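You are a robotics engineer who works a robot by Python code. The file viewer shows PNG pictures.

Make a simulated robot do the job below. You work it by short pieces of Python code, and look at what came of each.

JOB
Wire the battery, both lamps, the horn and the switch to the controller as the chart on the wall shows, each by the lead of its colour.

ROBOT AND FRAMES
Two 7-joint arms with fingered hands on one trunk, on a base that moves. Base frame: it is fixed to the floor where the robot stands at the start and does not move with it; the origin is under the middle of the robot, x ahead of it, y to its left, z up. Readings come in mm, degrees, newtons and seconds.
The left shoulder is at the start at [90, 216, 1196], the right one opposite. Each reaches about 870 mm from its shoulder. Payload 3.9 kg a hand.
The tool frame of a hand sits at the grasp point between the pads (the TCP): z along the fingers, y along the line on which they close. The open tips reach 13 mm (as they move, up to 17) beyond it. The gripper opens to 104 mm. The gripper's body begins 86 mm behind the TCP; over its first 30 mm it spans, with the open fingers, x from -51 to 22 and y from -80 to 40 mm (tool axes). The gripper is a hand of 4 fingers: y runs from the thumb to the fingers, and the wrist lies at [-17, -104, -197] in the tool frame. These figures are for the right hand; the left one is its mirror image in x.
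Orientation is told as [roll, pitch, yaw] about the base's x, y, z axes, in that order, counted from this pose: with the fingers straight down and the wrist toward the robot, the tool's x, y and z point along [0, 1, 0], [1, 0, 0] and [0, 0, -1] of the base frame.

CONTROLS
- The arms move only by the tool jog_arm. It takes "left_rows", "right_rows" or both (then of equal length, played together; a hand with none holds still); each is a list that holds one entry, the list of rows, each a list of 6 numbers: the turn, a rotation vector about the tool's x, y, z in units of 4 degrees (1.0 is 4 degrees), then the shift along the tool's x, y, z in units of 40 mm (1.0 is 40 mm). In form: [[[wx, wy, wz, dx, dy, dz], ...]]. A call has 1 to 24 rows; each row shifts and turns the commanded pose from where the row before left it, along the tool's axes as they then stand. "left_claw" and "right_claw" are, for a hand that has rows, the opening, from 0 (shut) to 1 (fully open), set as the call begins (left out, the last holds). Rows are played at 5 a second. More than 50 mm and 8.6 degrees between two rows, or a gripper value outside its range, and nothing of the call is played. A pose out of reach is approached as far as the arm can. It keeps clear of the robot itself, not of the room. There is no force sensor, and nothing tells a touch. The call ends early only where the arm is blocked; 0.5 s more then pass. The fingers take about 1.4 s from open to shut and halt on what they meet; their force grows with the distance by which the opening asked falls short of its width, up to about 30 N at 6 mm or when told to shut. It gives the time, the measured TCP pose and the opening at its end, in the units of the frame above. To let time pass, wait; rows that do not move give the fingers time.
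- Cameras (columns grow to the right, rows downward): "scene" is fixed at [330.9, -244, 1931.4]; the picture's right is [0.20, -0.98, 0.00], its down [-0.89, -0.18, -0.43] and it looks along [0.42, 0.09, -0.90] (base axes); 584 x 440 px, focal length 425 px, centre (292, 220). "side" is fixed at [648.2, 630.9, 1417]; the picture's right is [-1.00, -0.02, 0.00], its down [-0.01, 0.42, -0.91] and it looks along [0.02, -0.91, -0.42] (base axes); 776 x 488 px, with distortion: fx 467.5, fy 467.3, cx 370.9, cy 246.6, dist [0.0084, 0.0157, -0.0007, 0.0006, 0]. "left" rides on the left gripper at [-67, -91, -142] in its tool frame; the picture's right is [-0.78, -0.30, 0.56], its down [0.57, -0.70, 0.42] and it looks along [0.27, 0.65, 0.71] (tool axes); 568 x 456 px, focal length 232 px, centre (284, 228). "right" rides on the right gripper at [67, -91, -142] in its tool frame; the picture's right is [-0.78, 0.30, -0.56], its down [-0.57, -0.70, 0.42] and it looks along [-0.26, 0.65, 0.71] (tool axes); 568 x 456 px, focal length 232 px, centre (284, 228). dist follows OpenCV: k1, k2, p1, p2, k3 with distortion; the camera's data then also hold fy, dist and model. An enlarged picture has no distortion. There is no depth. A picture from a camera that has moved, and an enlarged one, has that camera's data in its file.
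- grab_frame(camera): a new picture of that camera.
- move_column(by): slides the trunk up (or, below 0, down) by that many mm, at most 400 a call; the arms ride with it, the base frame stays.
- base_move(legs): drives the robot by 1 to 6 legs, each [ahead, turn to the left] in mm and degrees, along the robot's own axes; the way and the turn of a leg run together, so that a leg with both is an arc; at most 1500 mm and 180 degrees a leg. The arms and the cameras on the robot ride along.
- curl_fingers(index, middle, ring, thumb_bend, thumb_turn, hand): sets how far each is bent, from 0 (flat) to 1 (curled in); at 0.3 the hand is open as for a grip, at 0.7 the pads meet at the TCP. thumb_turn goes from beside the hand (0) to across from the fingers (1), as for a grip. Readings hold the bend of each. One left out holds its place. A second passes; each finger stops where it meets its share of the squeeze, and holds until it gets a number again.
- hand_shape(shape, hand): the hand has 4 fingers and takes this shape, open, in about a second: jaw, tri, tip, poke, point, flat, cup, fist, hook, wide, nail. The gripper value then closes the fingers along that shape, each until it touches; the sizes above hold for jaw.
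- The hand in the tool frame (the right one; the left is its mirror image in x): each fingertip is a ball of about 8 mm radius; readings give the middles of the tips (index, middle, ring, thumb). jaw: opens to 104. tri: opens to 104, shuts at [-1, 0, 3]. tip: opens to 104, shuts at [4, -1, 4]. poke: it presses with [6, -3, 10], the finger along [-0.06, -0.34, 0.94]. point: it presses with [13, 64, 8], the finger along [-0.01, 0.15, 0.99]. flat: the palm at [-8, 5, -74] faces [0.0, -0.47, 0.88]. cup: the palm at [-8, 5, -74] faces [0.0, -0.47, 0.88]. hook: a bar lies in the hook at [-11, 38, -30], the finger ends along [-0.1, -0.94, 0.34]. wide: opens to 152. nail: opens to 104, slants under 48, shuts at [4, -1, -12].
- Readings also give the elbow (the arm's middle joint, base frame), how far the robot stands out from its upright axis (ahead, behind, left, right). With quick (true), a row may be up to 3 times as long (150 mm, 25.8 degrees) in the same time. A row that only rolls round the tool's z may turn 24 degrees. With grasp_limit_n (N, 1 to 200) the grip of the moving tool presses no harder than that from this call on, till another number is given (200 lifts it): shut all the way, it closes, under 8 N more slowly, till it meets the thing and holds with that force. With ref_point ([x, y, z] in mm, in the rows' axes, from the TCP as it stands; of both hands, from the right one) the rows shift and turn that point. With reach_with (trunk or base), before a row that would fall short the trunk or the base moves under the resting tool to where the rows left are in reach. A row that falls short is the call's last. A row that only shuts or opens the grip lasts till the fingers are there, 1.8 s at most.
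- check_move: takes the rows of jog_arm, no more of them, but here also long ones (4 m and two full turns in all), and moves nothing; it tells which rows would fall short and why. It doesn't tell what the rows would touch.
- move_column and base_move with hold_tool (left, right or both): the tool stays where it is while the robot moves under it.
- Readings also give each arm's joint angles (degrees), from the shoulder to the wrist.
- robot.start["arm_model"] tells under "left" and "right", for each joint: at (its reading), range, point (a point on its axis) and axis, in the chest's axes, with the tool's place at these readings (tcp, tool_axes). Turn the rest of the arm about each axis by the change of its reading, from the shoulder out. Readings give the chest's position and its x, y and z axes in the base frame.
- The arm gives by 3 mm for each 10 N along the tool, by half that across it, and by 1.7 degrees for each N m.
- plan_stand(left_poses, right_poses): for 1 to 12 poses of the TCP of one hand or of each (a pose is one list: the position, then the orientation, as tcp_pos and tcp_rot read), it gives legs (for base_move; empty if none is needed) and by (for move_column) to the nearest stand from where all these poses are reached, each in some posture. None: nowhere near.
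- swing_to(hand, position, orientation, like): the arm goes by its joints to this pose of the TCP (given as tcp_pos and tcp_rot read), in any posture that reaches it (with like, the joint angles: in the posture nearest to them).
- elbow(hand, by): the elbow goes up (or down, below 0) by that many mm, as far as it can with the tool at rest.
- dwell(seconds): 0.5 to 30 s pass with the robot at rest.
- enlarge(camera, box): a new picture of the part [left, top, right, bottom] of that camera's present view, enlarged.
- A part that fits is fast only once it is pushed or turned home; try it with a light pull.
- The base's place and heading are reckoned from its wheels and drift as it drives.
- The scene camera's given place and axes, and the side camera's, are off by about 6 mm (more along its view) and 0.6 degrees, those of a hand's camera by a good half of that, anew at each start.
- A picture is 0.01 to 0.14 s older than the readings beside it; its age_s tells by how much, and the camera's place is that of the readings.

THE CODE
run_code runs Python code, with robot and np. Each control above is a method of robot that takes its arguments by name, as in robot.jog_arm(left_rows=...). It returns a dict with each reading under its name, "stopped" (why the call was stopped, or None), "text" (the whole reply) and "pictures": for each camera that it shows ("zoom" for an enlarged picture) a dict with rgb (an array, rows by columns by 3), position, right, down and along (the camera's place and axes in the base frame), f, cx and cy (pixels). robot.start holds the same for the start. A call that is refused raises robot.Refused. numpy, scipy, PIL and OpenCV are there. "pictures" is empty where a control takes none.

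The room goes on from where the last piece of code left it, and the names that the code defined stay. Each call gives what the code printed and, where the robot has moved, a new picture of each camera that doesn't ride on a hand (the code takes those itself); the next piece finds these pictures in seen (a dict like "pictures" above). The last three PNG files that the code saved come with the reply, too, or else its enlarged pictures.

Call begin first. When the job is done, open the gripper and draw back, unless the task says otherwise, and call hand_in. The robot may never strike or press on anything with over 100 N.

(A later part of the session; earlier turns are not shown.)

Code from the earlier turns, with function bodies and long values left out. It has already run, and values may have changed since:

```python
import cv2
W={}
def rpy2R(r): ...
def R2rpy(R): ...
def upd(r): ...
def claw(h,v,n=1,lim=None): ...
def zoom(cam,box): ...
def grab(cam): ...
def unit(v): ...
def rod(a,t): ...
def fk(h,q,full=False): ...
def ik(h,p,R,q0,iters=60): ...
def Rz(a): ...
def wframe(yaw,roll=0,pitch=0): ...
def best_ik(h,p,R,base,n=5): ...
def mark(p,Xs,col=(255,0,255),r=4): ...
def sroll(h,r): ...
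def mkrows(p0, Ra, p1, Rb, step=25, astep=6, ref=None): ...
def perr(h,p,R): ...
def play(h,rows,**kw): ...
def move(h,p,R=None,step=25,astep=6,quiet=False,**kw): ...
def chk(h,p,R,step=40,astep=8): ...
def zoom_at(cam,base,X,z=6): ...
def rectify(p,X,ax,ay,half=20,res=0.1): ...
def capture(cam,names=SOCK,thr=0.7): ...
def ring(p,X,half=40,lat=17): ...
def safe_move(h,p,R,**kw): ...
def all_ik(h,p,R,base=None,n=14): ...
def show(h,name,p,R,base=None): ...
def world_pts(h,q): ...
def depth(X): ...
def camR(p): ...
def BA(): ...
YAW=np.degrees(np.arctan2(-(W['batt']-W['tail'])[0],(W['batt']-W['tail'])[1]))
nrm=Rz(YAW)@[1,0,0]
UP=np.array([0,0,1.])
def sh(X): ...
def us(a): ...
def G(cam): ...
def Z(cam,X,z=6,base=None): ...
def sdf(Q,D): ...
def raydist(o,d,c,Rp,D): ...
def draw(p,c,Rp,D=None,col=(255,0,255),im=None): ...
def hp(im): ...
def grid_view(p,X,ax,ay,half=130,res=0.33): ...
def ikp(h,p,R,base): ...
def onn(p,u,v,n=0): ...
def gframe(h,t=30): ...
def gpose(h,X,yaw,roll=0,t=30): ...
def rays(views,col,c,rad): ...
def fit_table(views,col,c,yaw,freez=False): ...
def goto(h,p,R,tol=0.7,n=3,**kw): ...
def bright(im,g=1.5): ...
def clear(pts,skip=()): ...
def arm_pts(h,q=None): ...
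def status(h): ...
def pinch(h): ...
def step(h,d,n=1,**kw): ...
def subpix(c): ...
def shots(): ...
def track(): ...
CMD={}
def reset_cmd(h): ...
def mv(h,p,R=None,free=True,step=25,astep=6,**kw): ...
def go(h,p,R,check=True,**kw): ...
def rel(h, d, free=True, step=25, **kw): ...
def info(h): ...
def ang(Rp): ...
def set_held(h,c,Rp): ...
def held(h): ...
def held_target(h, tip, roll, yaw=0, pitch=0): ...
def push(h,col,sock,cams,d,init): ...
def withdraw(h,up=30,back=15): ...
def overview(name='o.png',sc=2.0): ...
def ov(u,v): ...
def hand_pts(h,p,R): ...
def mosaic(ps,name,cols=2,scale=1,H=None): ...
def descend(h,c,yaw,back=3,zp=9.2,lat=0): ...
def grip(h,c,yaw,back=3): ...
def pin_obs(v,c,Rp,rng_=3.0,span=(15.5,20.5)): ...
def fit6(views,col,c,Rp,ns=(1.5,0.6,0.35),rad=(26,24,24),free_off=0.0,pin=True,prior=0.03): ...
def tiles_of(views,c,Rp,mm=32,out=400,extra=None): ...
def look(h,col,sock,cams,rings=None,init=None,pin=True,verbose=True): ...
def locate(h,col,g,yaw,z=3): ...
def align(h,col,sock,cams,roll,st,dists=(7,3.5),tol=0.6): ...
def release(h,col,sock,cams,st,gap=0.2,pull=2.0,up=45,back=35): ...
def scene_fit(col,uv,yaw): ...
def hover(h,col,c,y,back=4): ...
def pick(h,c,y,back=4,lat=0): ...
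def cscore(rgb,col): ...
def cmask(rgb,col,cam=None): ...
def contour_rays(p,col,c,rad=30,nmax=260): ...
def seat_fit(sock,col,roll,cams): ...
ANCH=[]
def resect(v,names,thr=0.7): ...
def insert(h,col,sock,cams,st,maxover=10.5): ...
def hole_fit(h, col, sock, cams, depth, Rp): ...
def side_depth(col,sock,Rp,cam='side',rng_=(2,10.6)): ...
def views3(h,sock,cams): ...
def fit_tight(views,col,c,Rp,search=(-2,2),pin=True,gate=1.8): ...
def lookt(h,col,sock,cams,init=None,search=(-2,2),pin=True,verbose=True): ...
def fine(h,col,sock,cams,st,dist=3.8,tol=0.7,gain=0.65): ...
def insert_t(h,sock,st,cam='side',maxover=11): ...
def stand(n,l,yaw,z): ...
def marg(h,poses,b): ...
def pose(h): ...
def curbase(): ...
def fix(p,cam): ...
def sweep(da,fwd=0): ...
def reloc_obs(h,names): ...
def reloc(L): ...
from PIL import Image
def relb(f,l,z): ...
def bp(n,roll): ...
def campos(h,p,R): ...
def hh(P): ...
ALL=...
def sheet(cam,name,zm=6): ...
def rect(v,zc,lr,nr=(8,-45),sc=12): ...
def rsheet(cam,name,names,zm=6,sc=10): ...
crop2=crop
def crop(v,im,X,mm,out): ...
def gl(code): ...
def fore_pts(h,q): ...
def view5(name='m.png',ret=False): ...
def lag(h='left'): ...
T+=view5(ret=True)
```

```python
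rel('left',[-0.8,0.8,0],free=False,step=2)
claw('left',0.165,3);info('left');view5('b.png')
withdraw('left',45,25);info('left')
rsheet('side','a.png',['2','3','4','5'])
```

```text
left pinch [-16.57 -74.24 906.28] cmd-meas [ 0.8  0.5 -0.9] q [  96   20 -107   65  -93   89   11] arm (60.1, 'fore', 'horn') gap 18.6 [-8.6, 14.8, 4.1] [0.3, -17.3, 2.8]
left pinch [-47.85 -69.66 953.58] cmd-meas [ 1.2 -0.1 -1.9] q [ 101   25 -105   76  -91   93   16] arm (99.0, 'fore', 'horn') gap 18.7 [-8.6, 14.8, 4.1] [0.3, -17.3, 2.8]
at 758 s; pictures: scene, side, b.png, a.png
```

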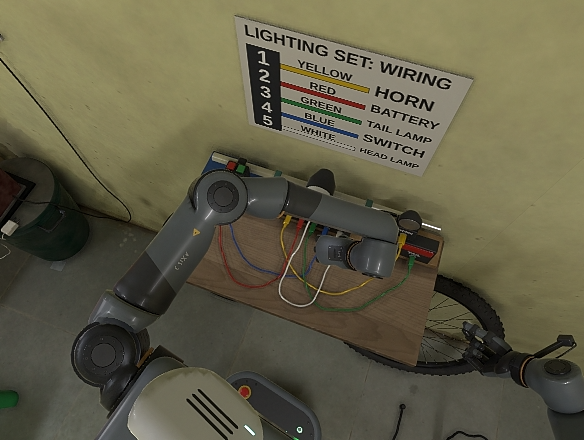

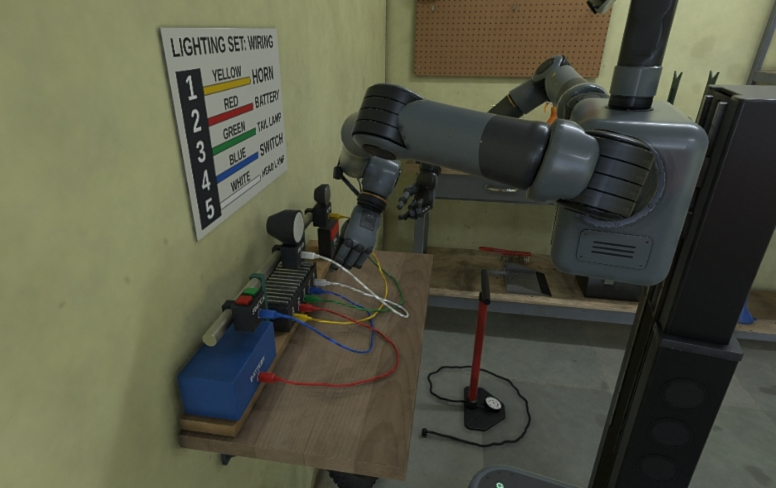

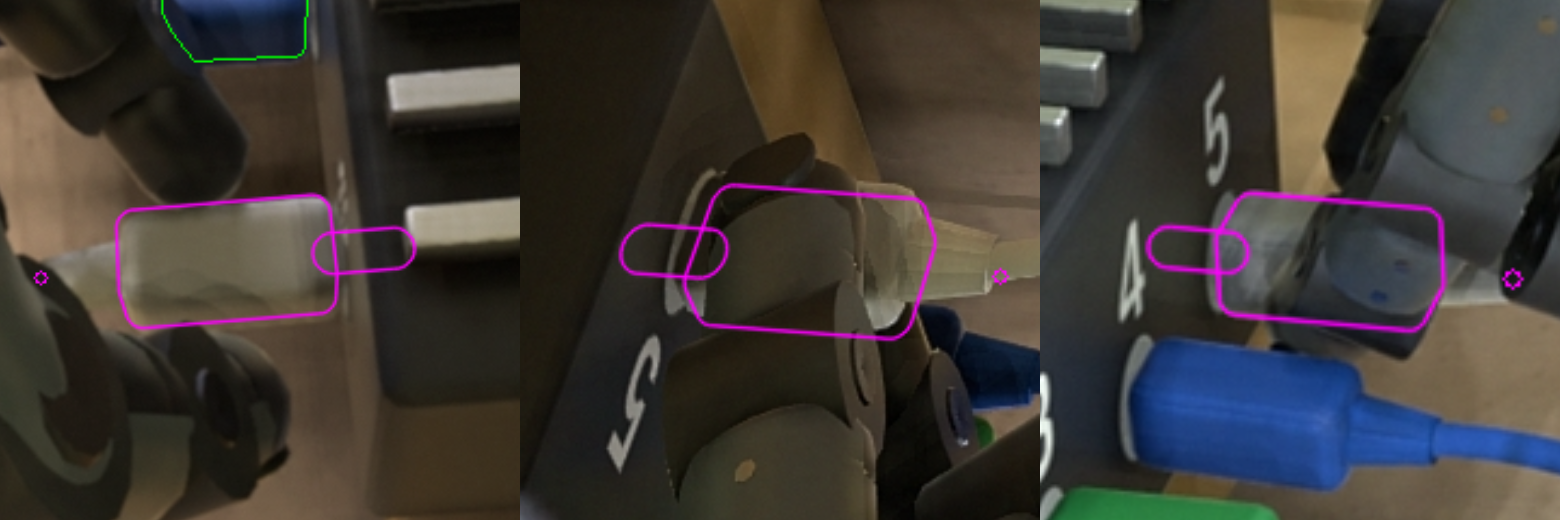

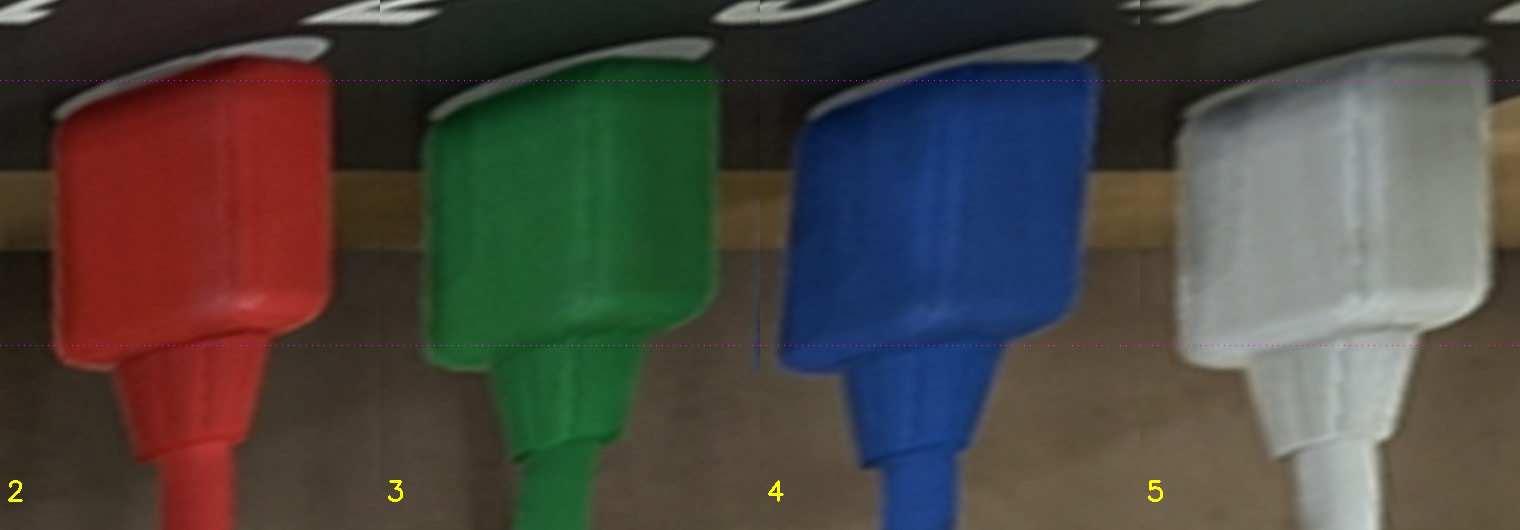

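```python
p,R=CMD['left'][:2]
go('left',p-20*nrm+30*UP,R,step=12)
ANCH[:]=['3','2']
for s_,col,roll in (('3','grn',0),('4','blue',-8),('4','blue',0),('4','blue',8),('2','red',9)):
    c,Rp,vv=seat_fit(s_,col,roll,['left','side','right'])
    print('   roll',np.degrees(np.arctan2(Rp[2,1],Rp[2,2])).round(1))
rsheet('left','a.png',['2','3','4','5'],zm=4)
```

```text
3 grn [9.47 0.17 0.38] [-1.5 -0.3] [264, 244, 136]
   roll -0.7
4 blue [9.27 0.4  0.8 ] [-2.6  1.9] [266, 127, 150]
   roll -6.8
4 blue [9.25 0.39 0.77] [-2.7  1.8] [266, 128, 150]
   roll -2.5
4 blue [9.3  0.34 0.59] [-2.7  1.5] [267, 129, 148]
   roll 1.9
2 red [9.5  0.25 0.19] [0.8 0.5] [264, 249, 113]
   roll 9.5
at 759 s; pictures: scene, side, a.png
```

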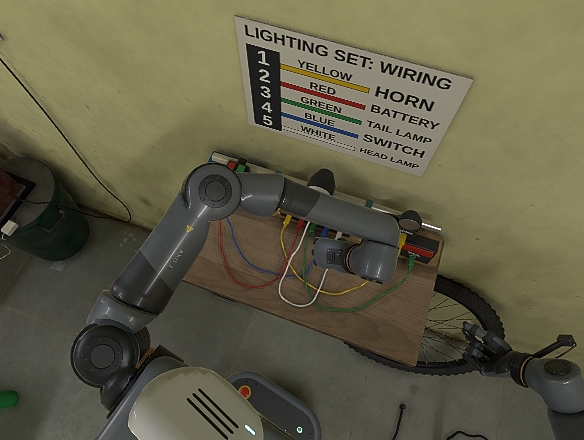

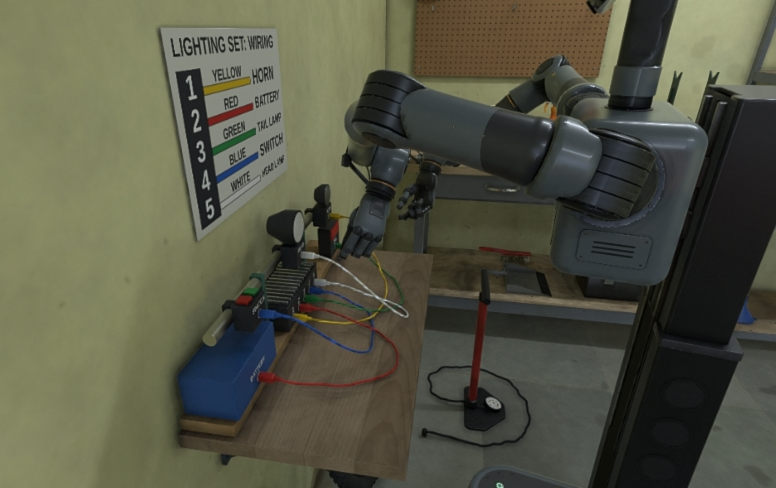

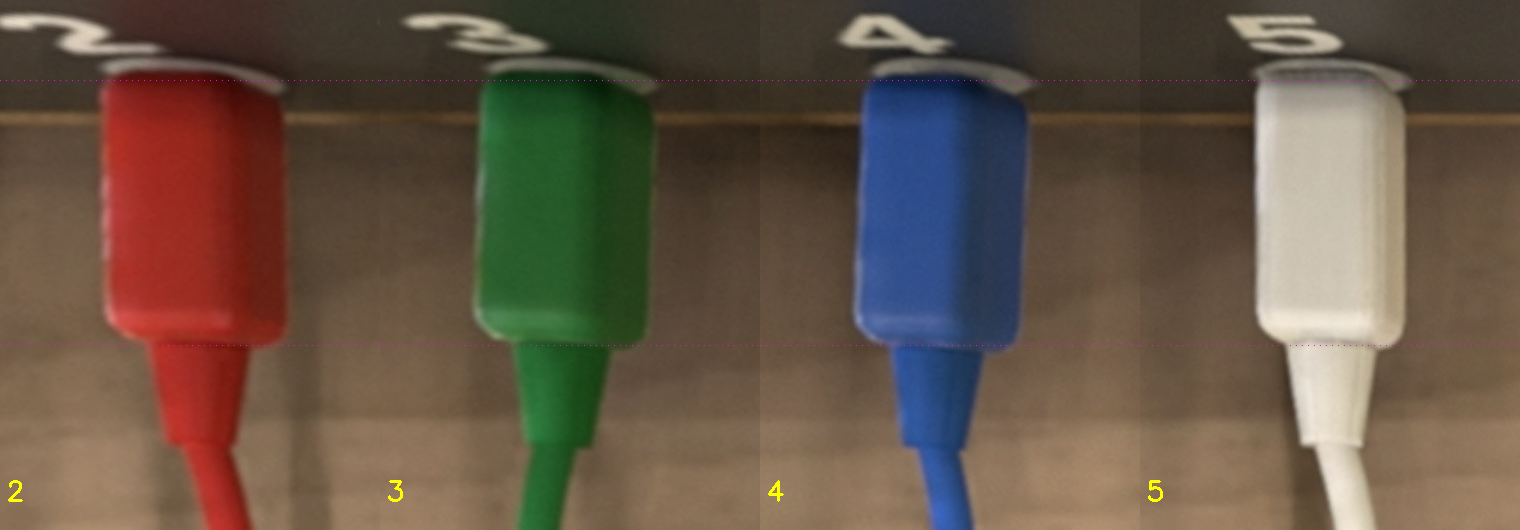

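```python
p,R=CMD['left'][:2]
go('left',p-50*nrm+110*UP,R,step=15)
go('left',*gpose('left',us([-190,100,1160]),YAW-5,-10),step=25)
b=curbase()
go('left',*gpose('left',relb(385,380,1170),b[2]-15,-20),step=25)
go('right',*gpose('right',us([-230,-470,1050]),YAW,55),step=25)
go('right',*gpose('right',us([-290,-470,1150]),YAW+5,30),step=25)
upd(robot.jog_arm(left_rows=[[[0]*6]*3],right_rows=[[[0]*6]*3],left_claw=1,right_claw=1))
upd(robot.dwell(seconds=10))
for h in('left','right'): info(h);status(h)
for s_,col,roll in ALL:
    try: seat_fit(s_,col,roll,['side','scene'])
    except Exception as e: print(s_,e)
def sheet(cam,name,zm=6):
    T=[]
    for s_,col,roll in ALL:
        v=Z(cam,W[s_]-10*nrm,zm);im=crop2(v,W[s_]-10*nrm,32) if v is not None else np.zeros((330,330,3),'u1')
        im=np.ascontiguousarray(bright(im,1.25));cv2.putText(im,s_,(6,24),0,0.8,(255,255,0),2);T.append(im)
    Image.fromarray(np.vstack([np.hstack(T[:5]),np.hstack(T[5:])])).save(name)
sheet('side','a.png');sheet('scene','b.png')
Image.fromarray(Z('scene',us([-40,0,1010]),1.6)['rgb']).resize((1168,880),Image.LANCZOS).save('c.png')
```

```text
left pinch [-148.38  296.11 1169.42] cmd-meas [-1.1 -0.7  0.3] q [121 138 -99 130 -91  94 -63] arm (296.0, 'fore', 'wall') gap 95.0 [-11.9, 57.0, 3.2] [0.1, -60.0, 1.0]
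left elbow [-532.  477. 1271.] arm clear (296.0, 'fore', 'wall') hand clear (223.4, 'pip', 'switch')
right pinch [-288.47 -469.52 1149.65] cmd-meas [-0.7  0.4  0.1] q [100 136 -91 122 -78  82 -70] arm (426.2, 'fore', 'wall') gap 104.0 [11.7, 58.6, 2.5] [-0.2, -59.7, 0.4]
right elbow [-717. -466. 1310.] arm clear (426.2, 'fore', 'wall') hand clear (327.5, 'ringk', 'table')
1 yel [ 9.22 -0.53  0.65] [-1.2  1.5] [188, 169]
2 red [9.52 0.2  0.24] [1.  0.6] [248, 172]
3 grn [9.4  0.13 0.53] [-1.2  0. ] [245, 177]
4 blue [9.29 0.16 0.56] [-2.5  1.7] [115, 178]
5 wht [ 8.47  0.16 -0.1 ] [ 0.2 -0.5] [159, 152]
batt red [ 9.35  0.01 -0.02] [-0.1  1. ] [264, 115]
switch blue [9.53 0.96 0.82] [2.4 0.4] [136, 61]
head wht [11.13 -0.36  1.46] [-1.8  3.9] [105, 97]
horn yel [8.95 0.46 0.97] [1.2 0.5] [0, 202]
tail grn [9.81 0.3  1.01] [0.7 1.5] [70, 184]
at 800 s; pictures: scene, side, a.png, b.png, c.png
```

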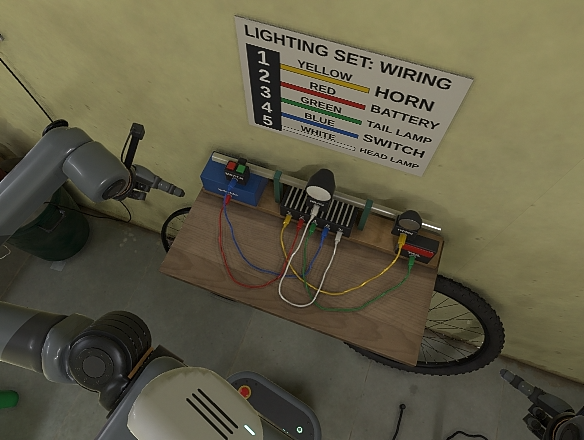

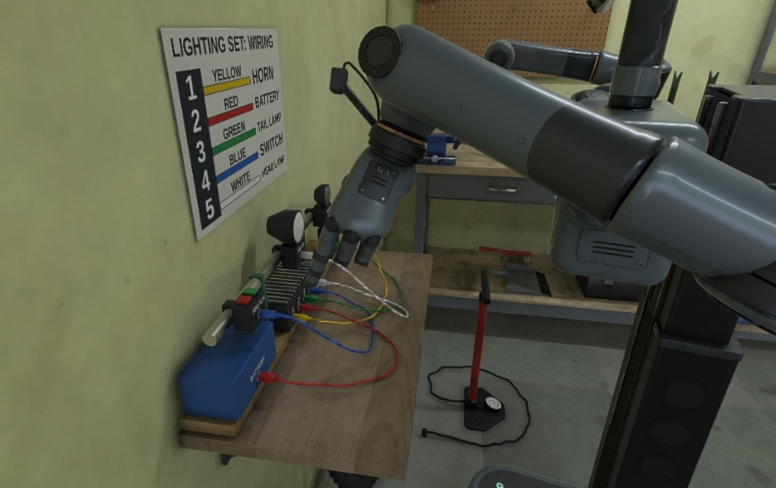

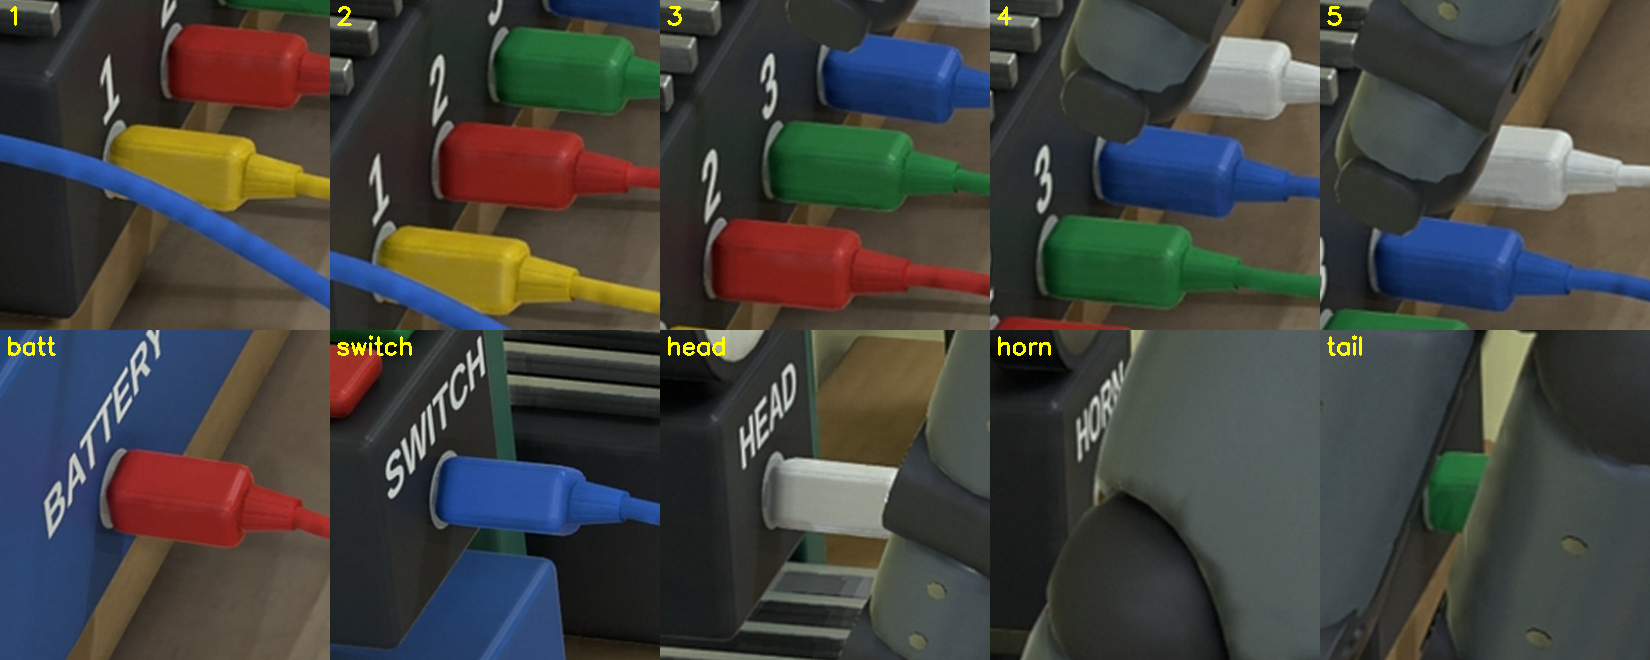

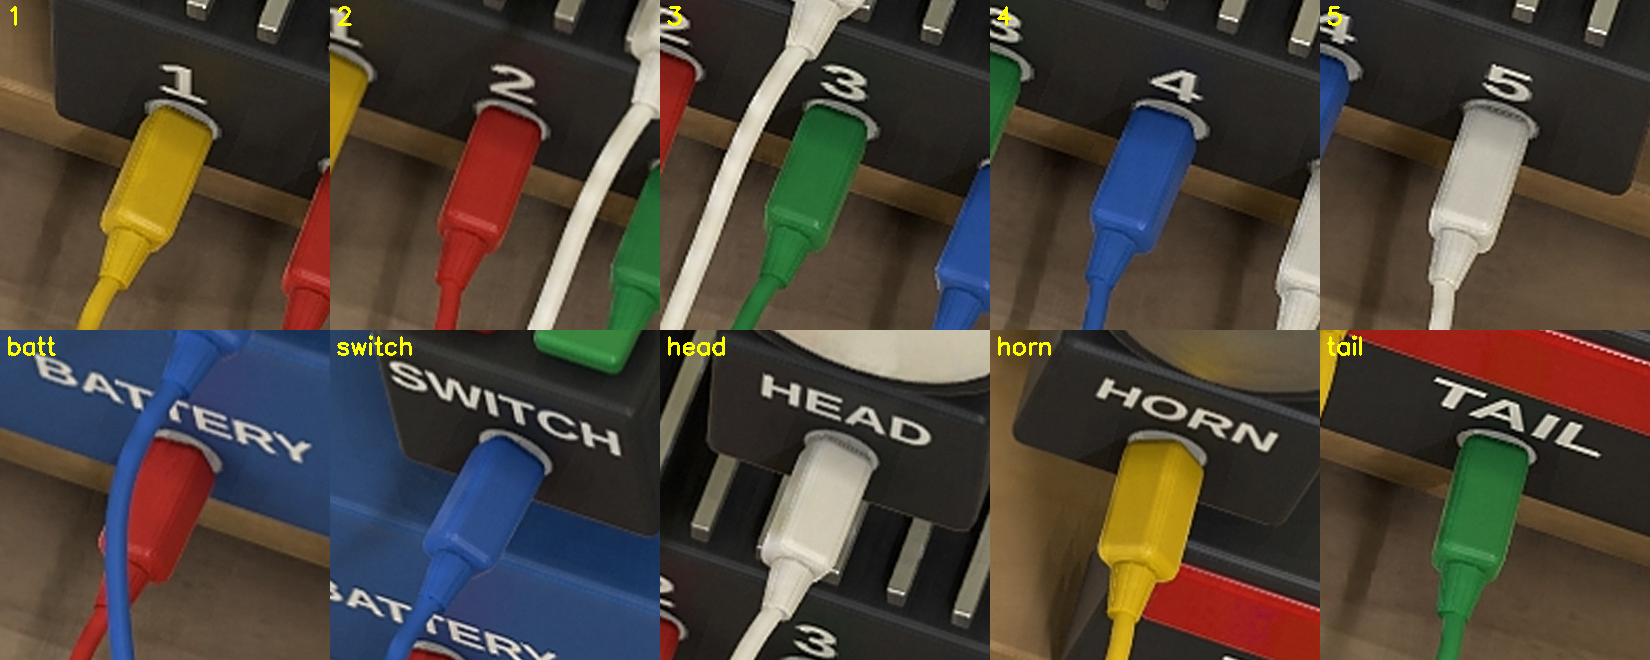

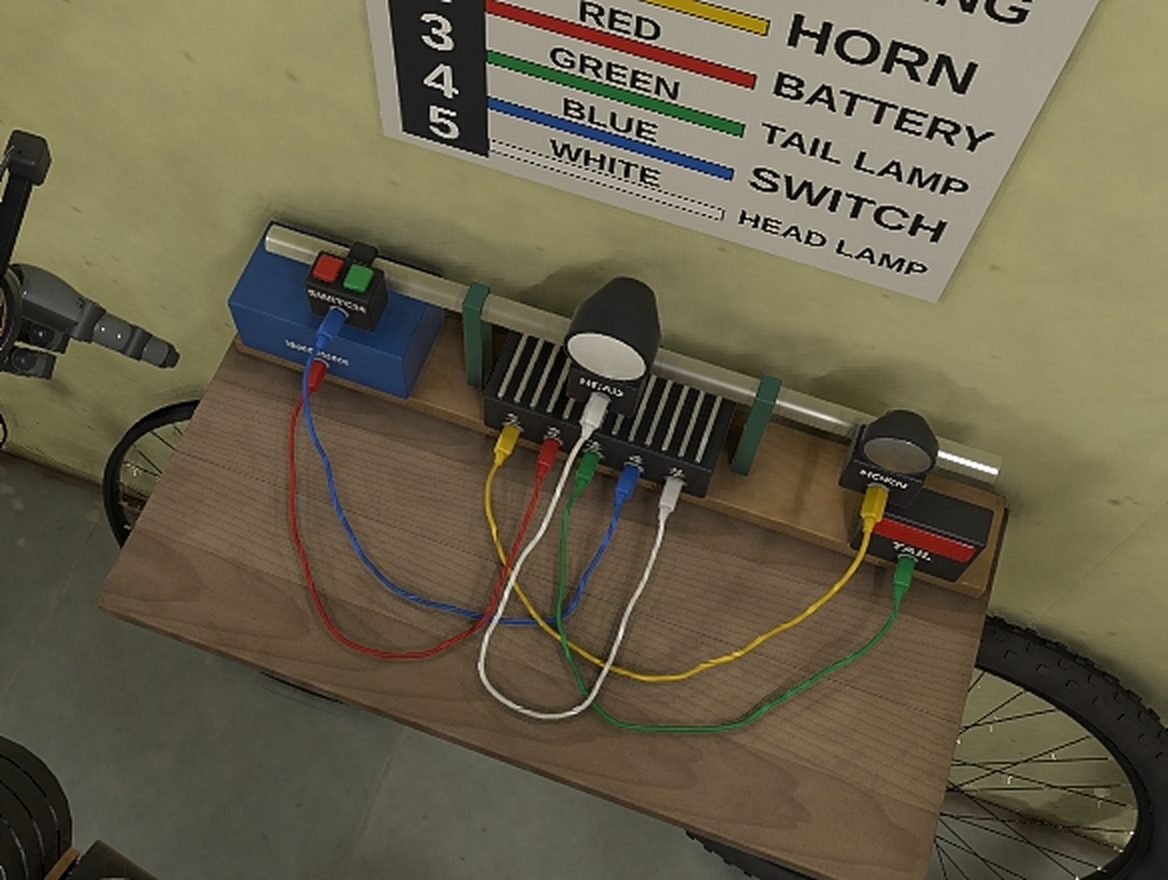

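```python
upd(robot.base_move(legs=[[-150,0]]))
rsheet('side','a.png',['head','switch','horn','tail'])
rsheet('side','b.png',['batt','3','4','5'])
```

```text
at 804 s; pictures: scene, side, a.png, b.png
```

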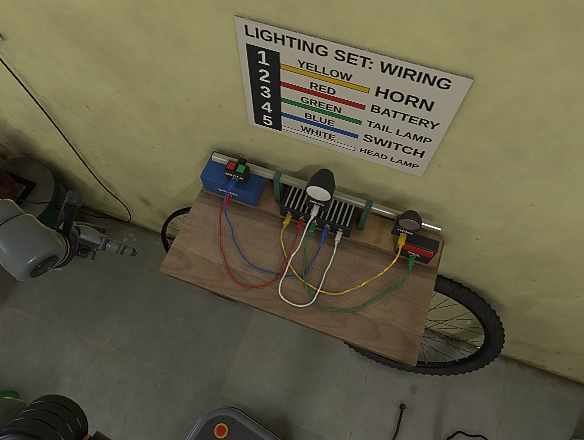

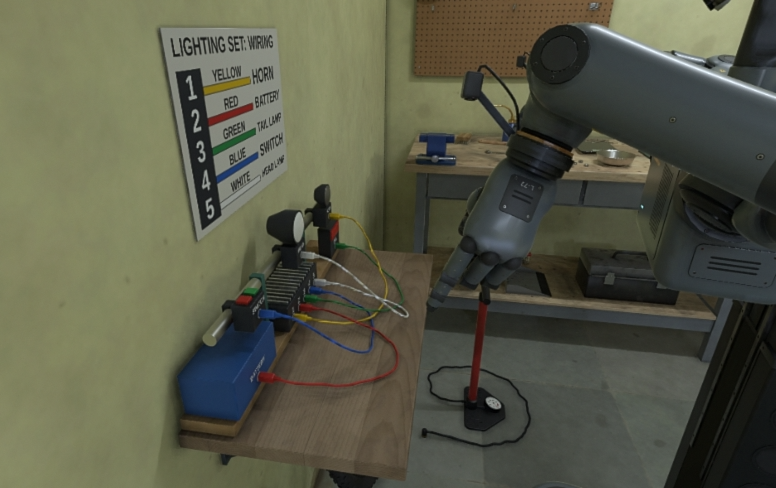

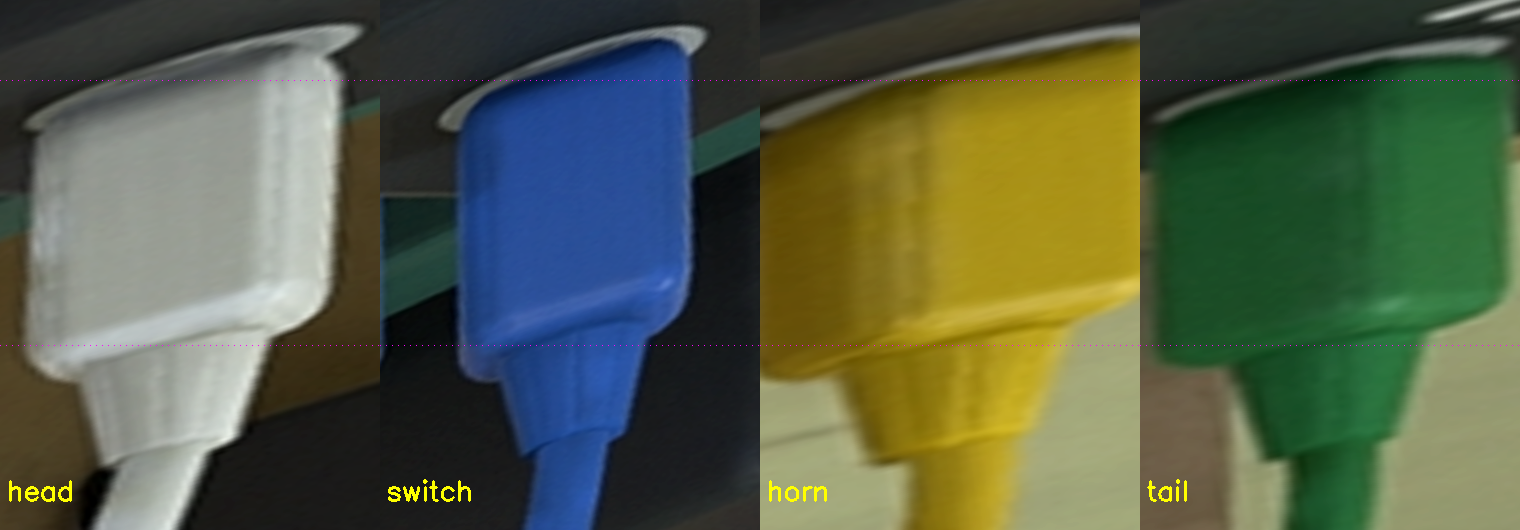

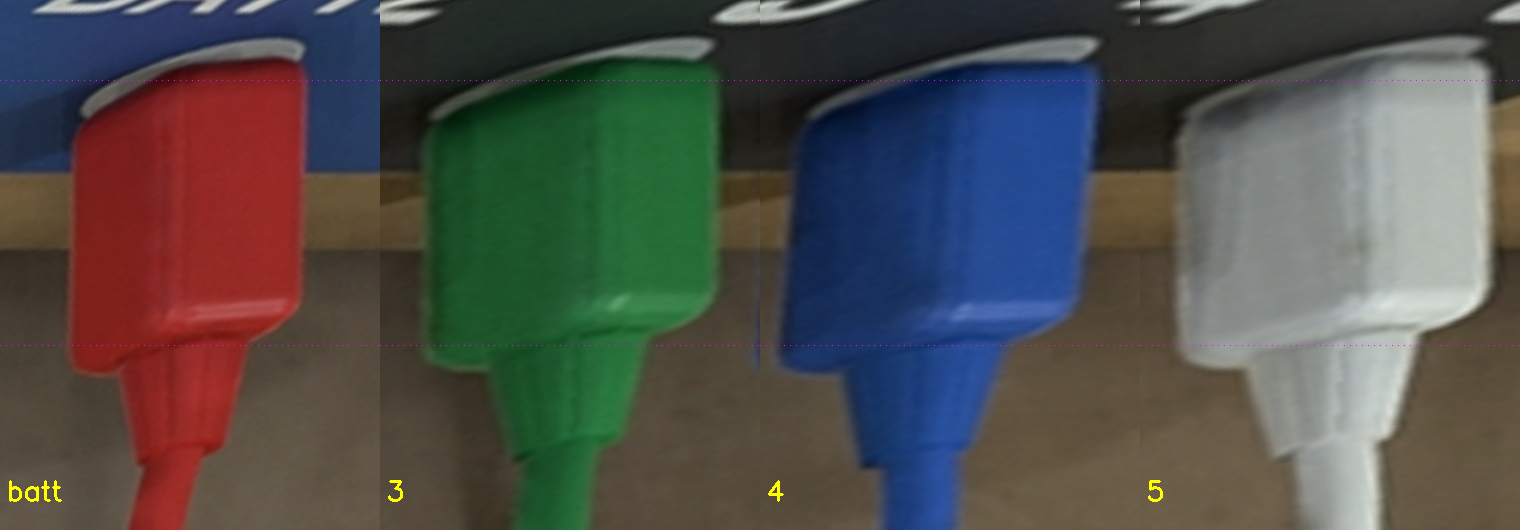

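Request:
hand_in()

```text
Handed in.
```

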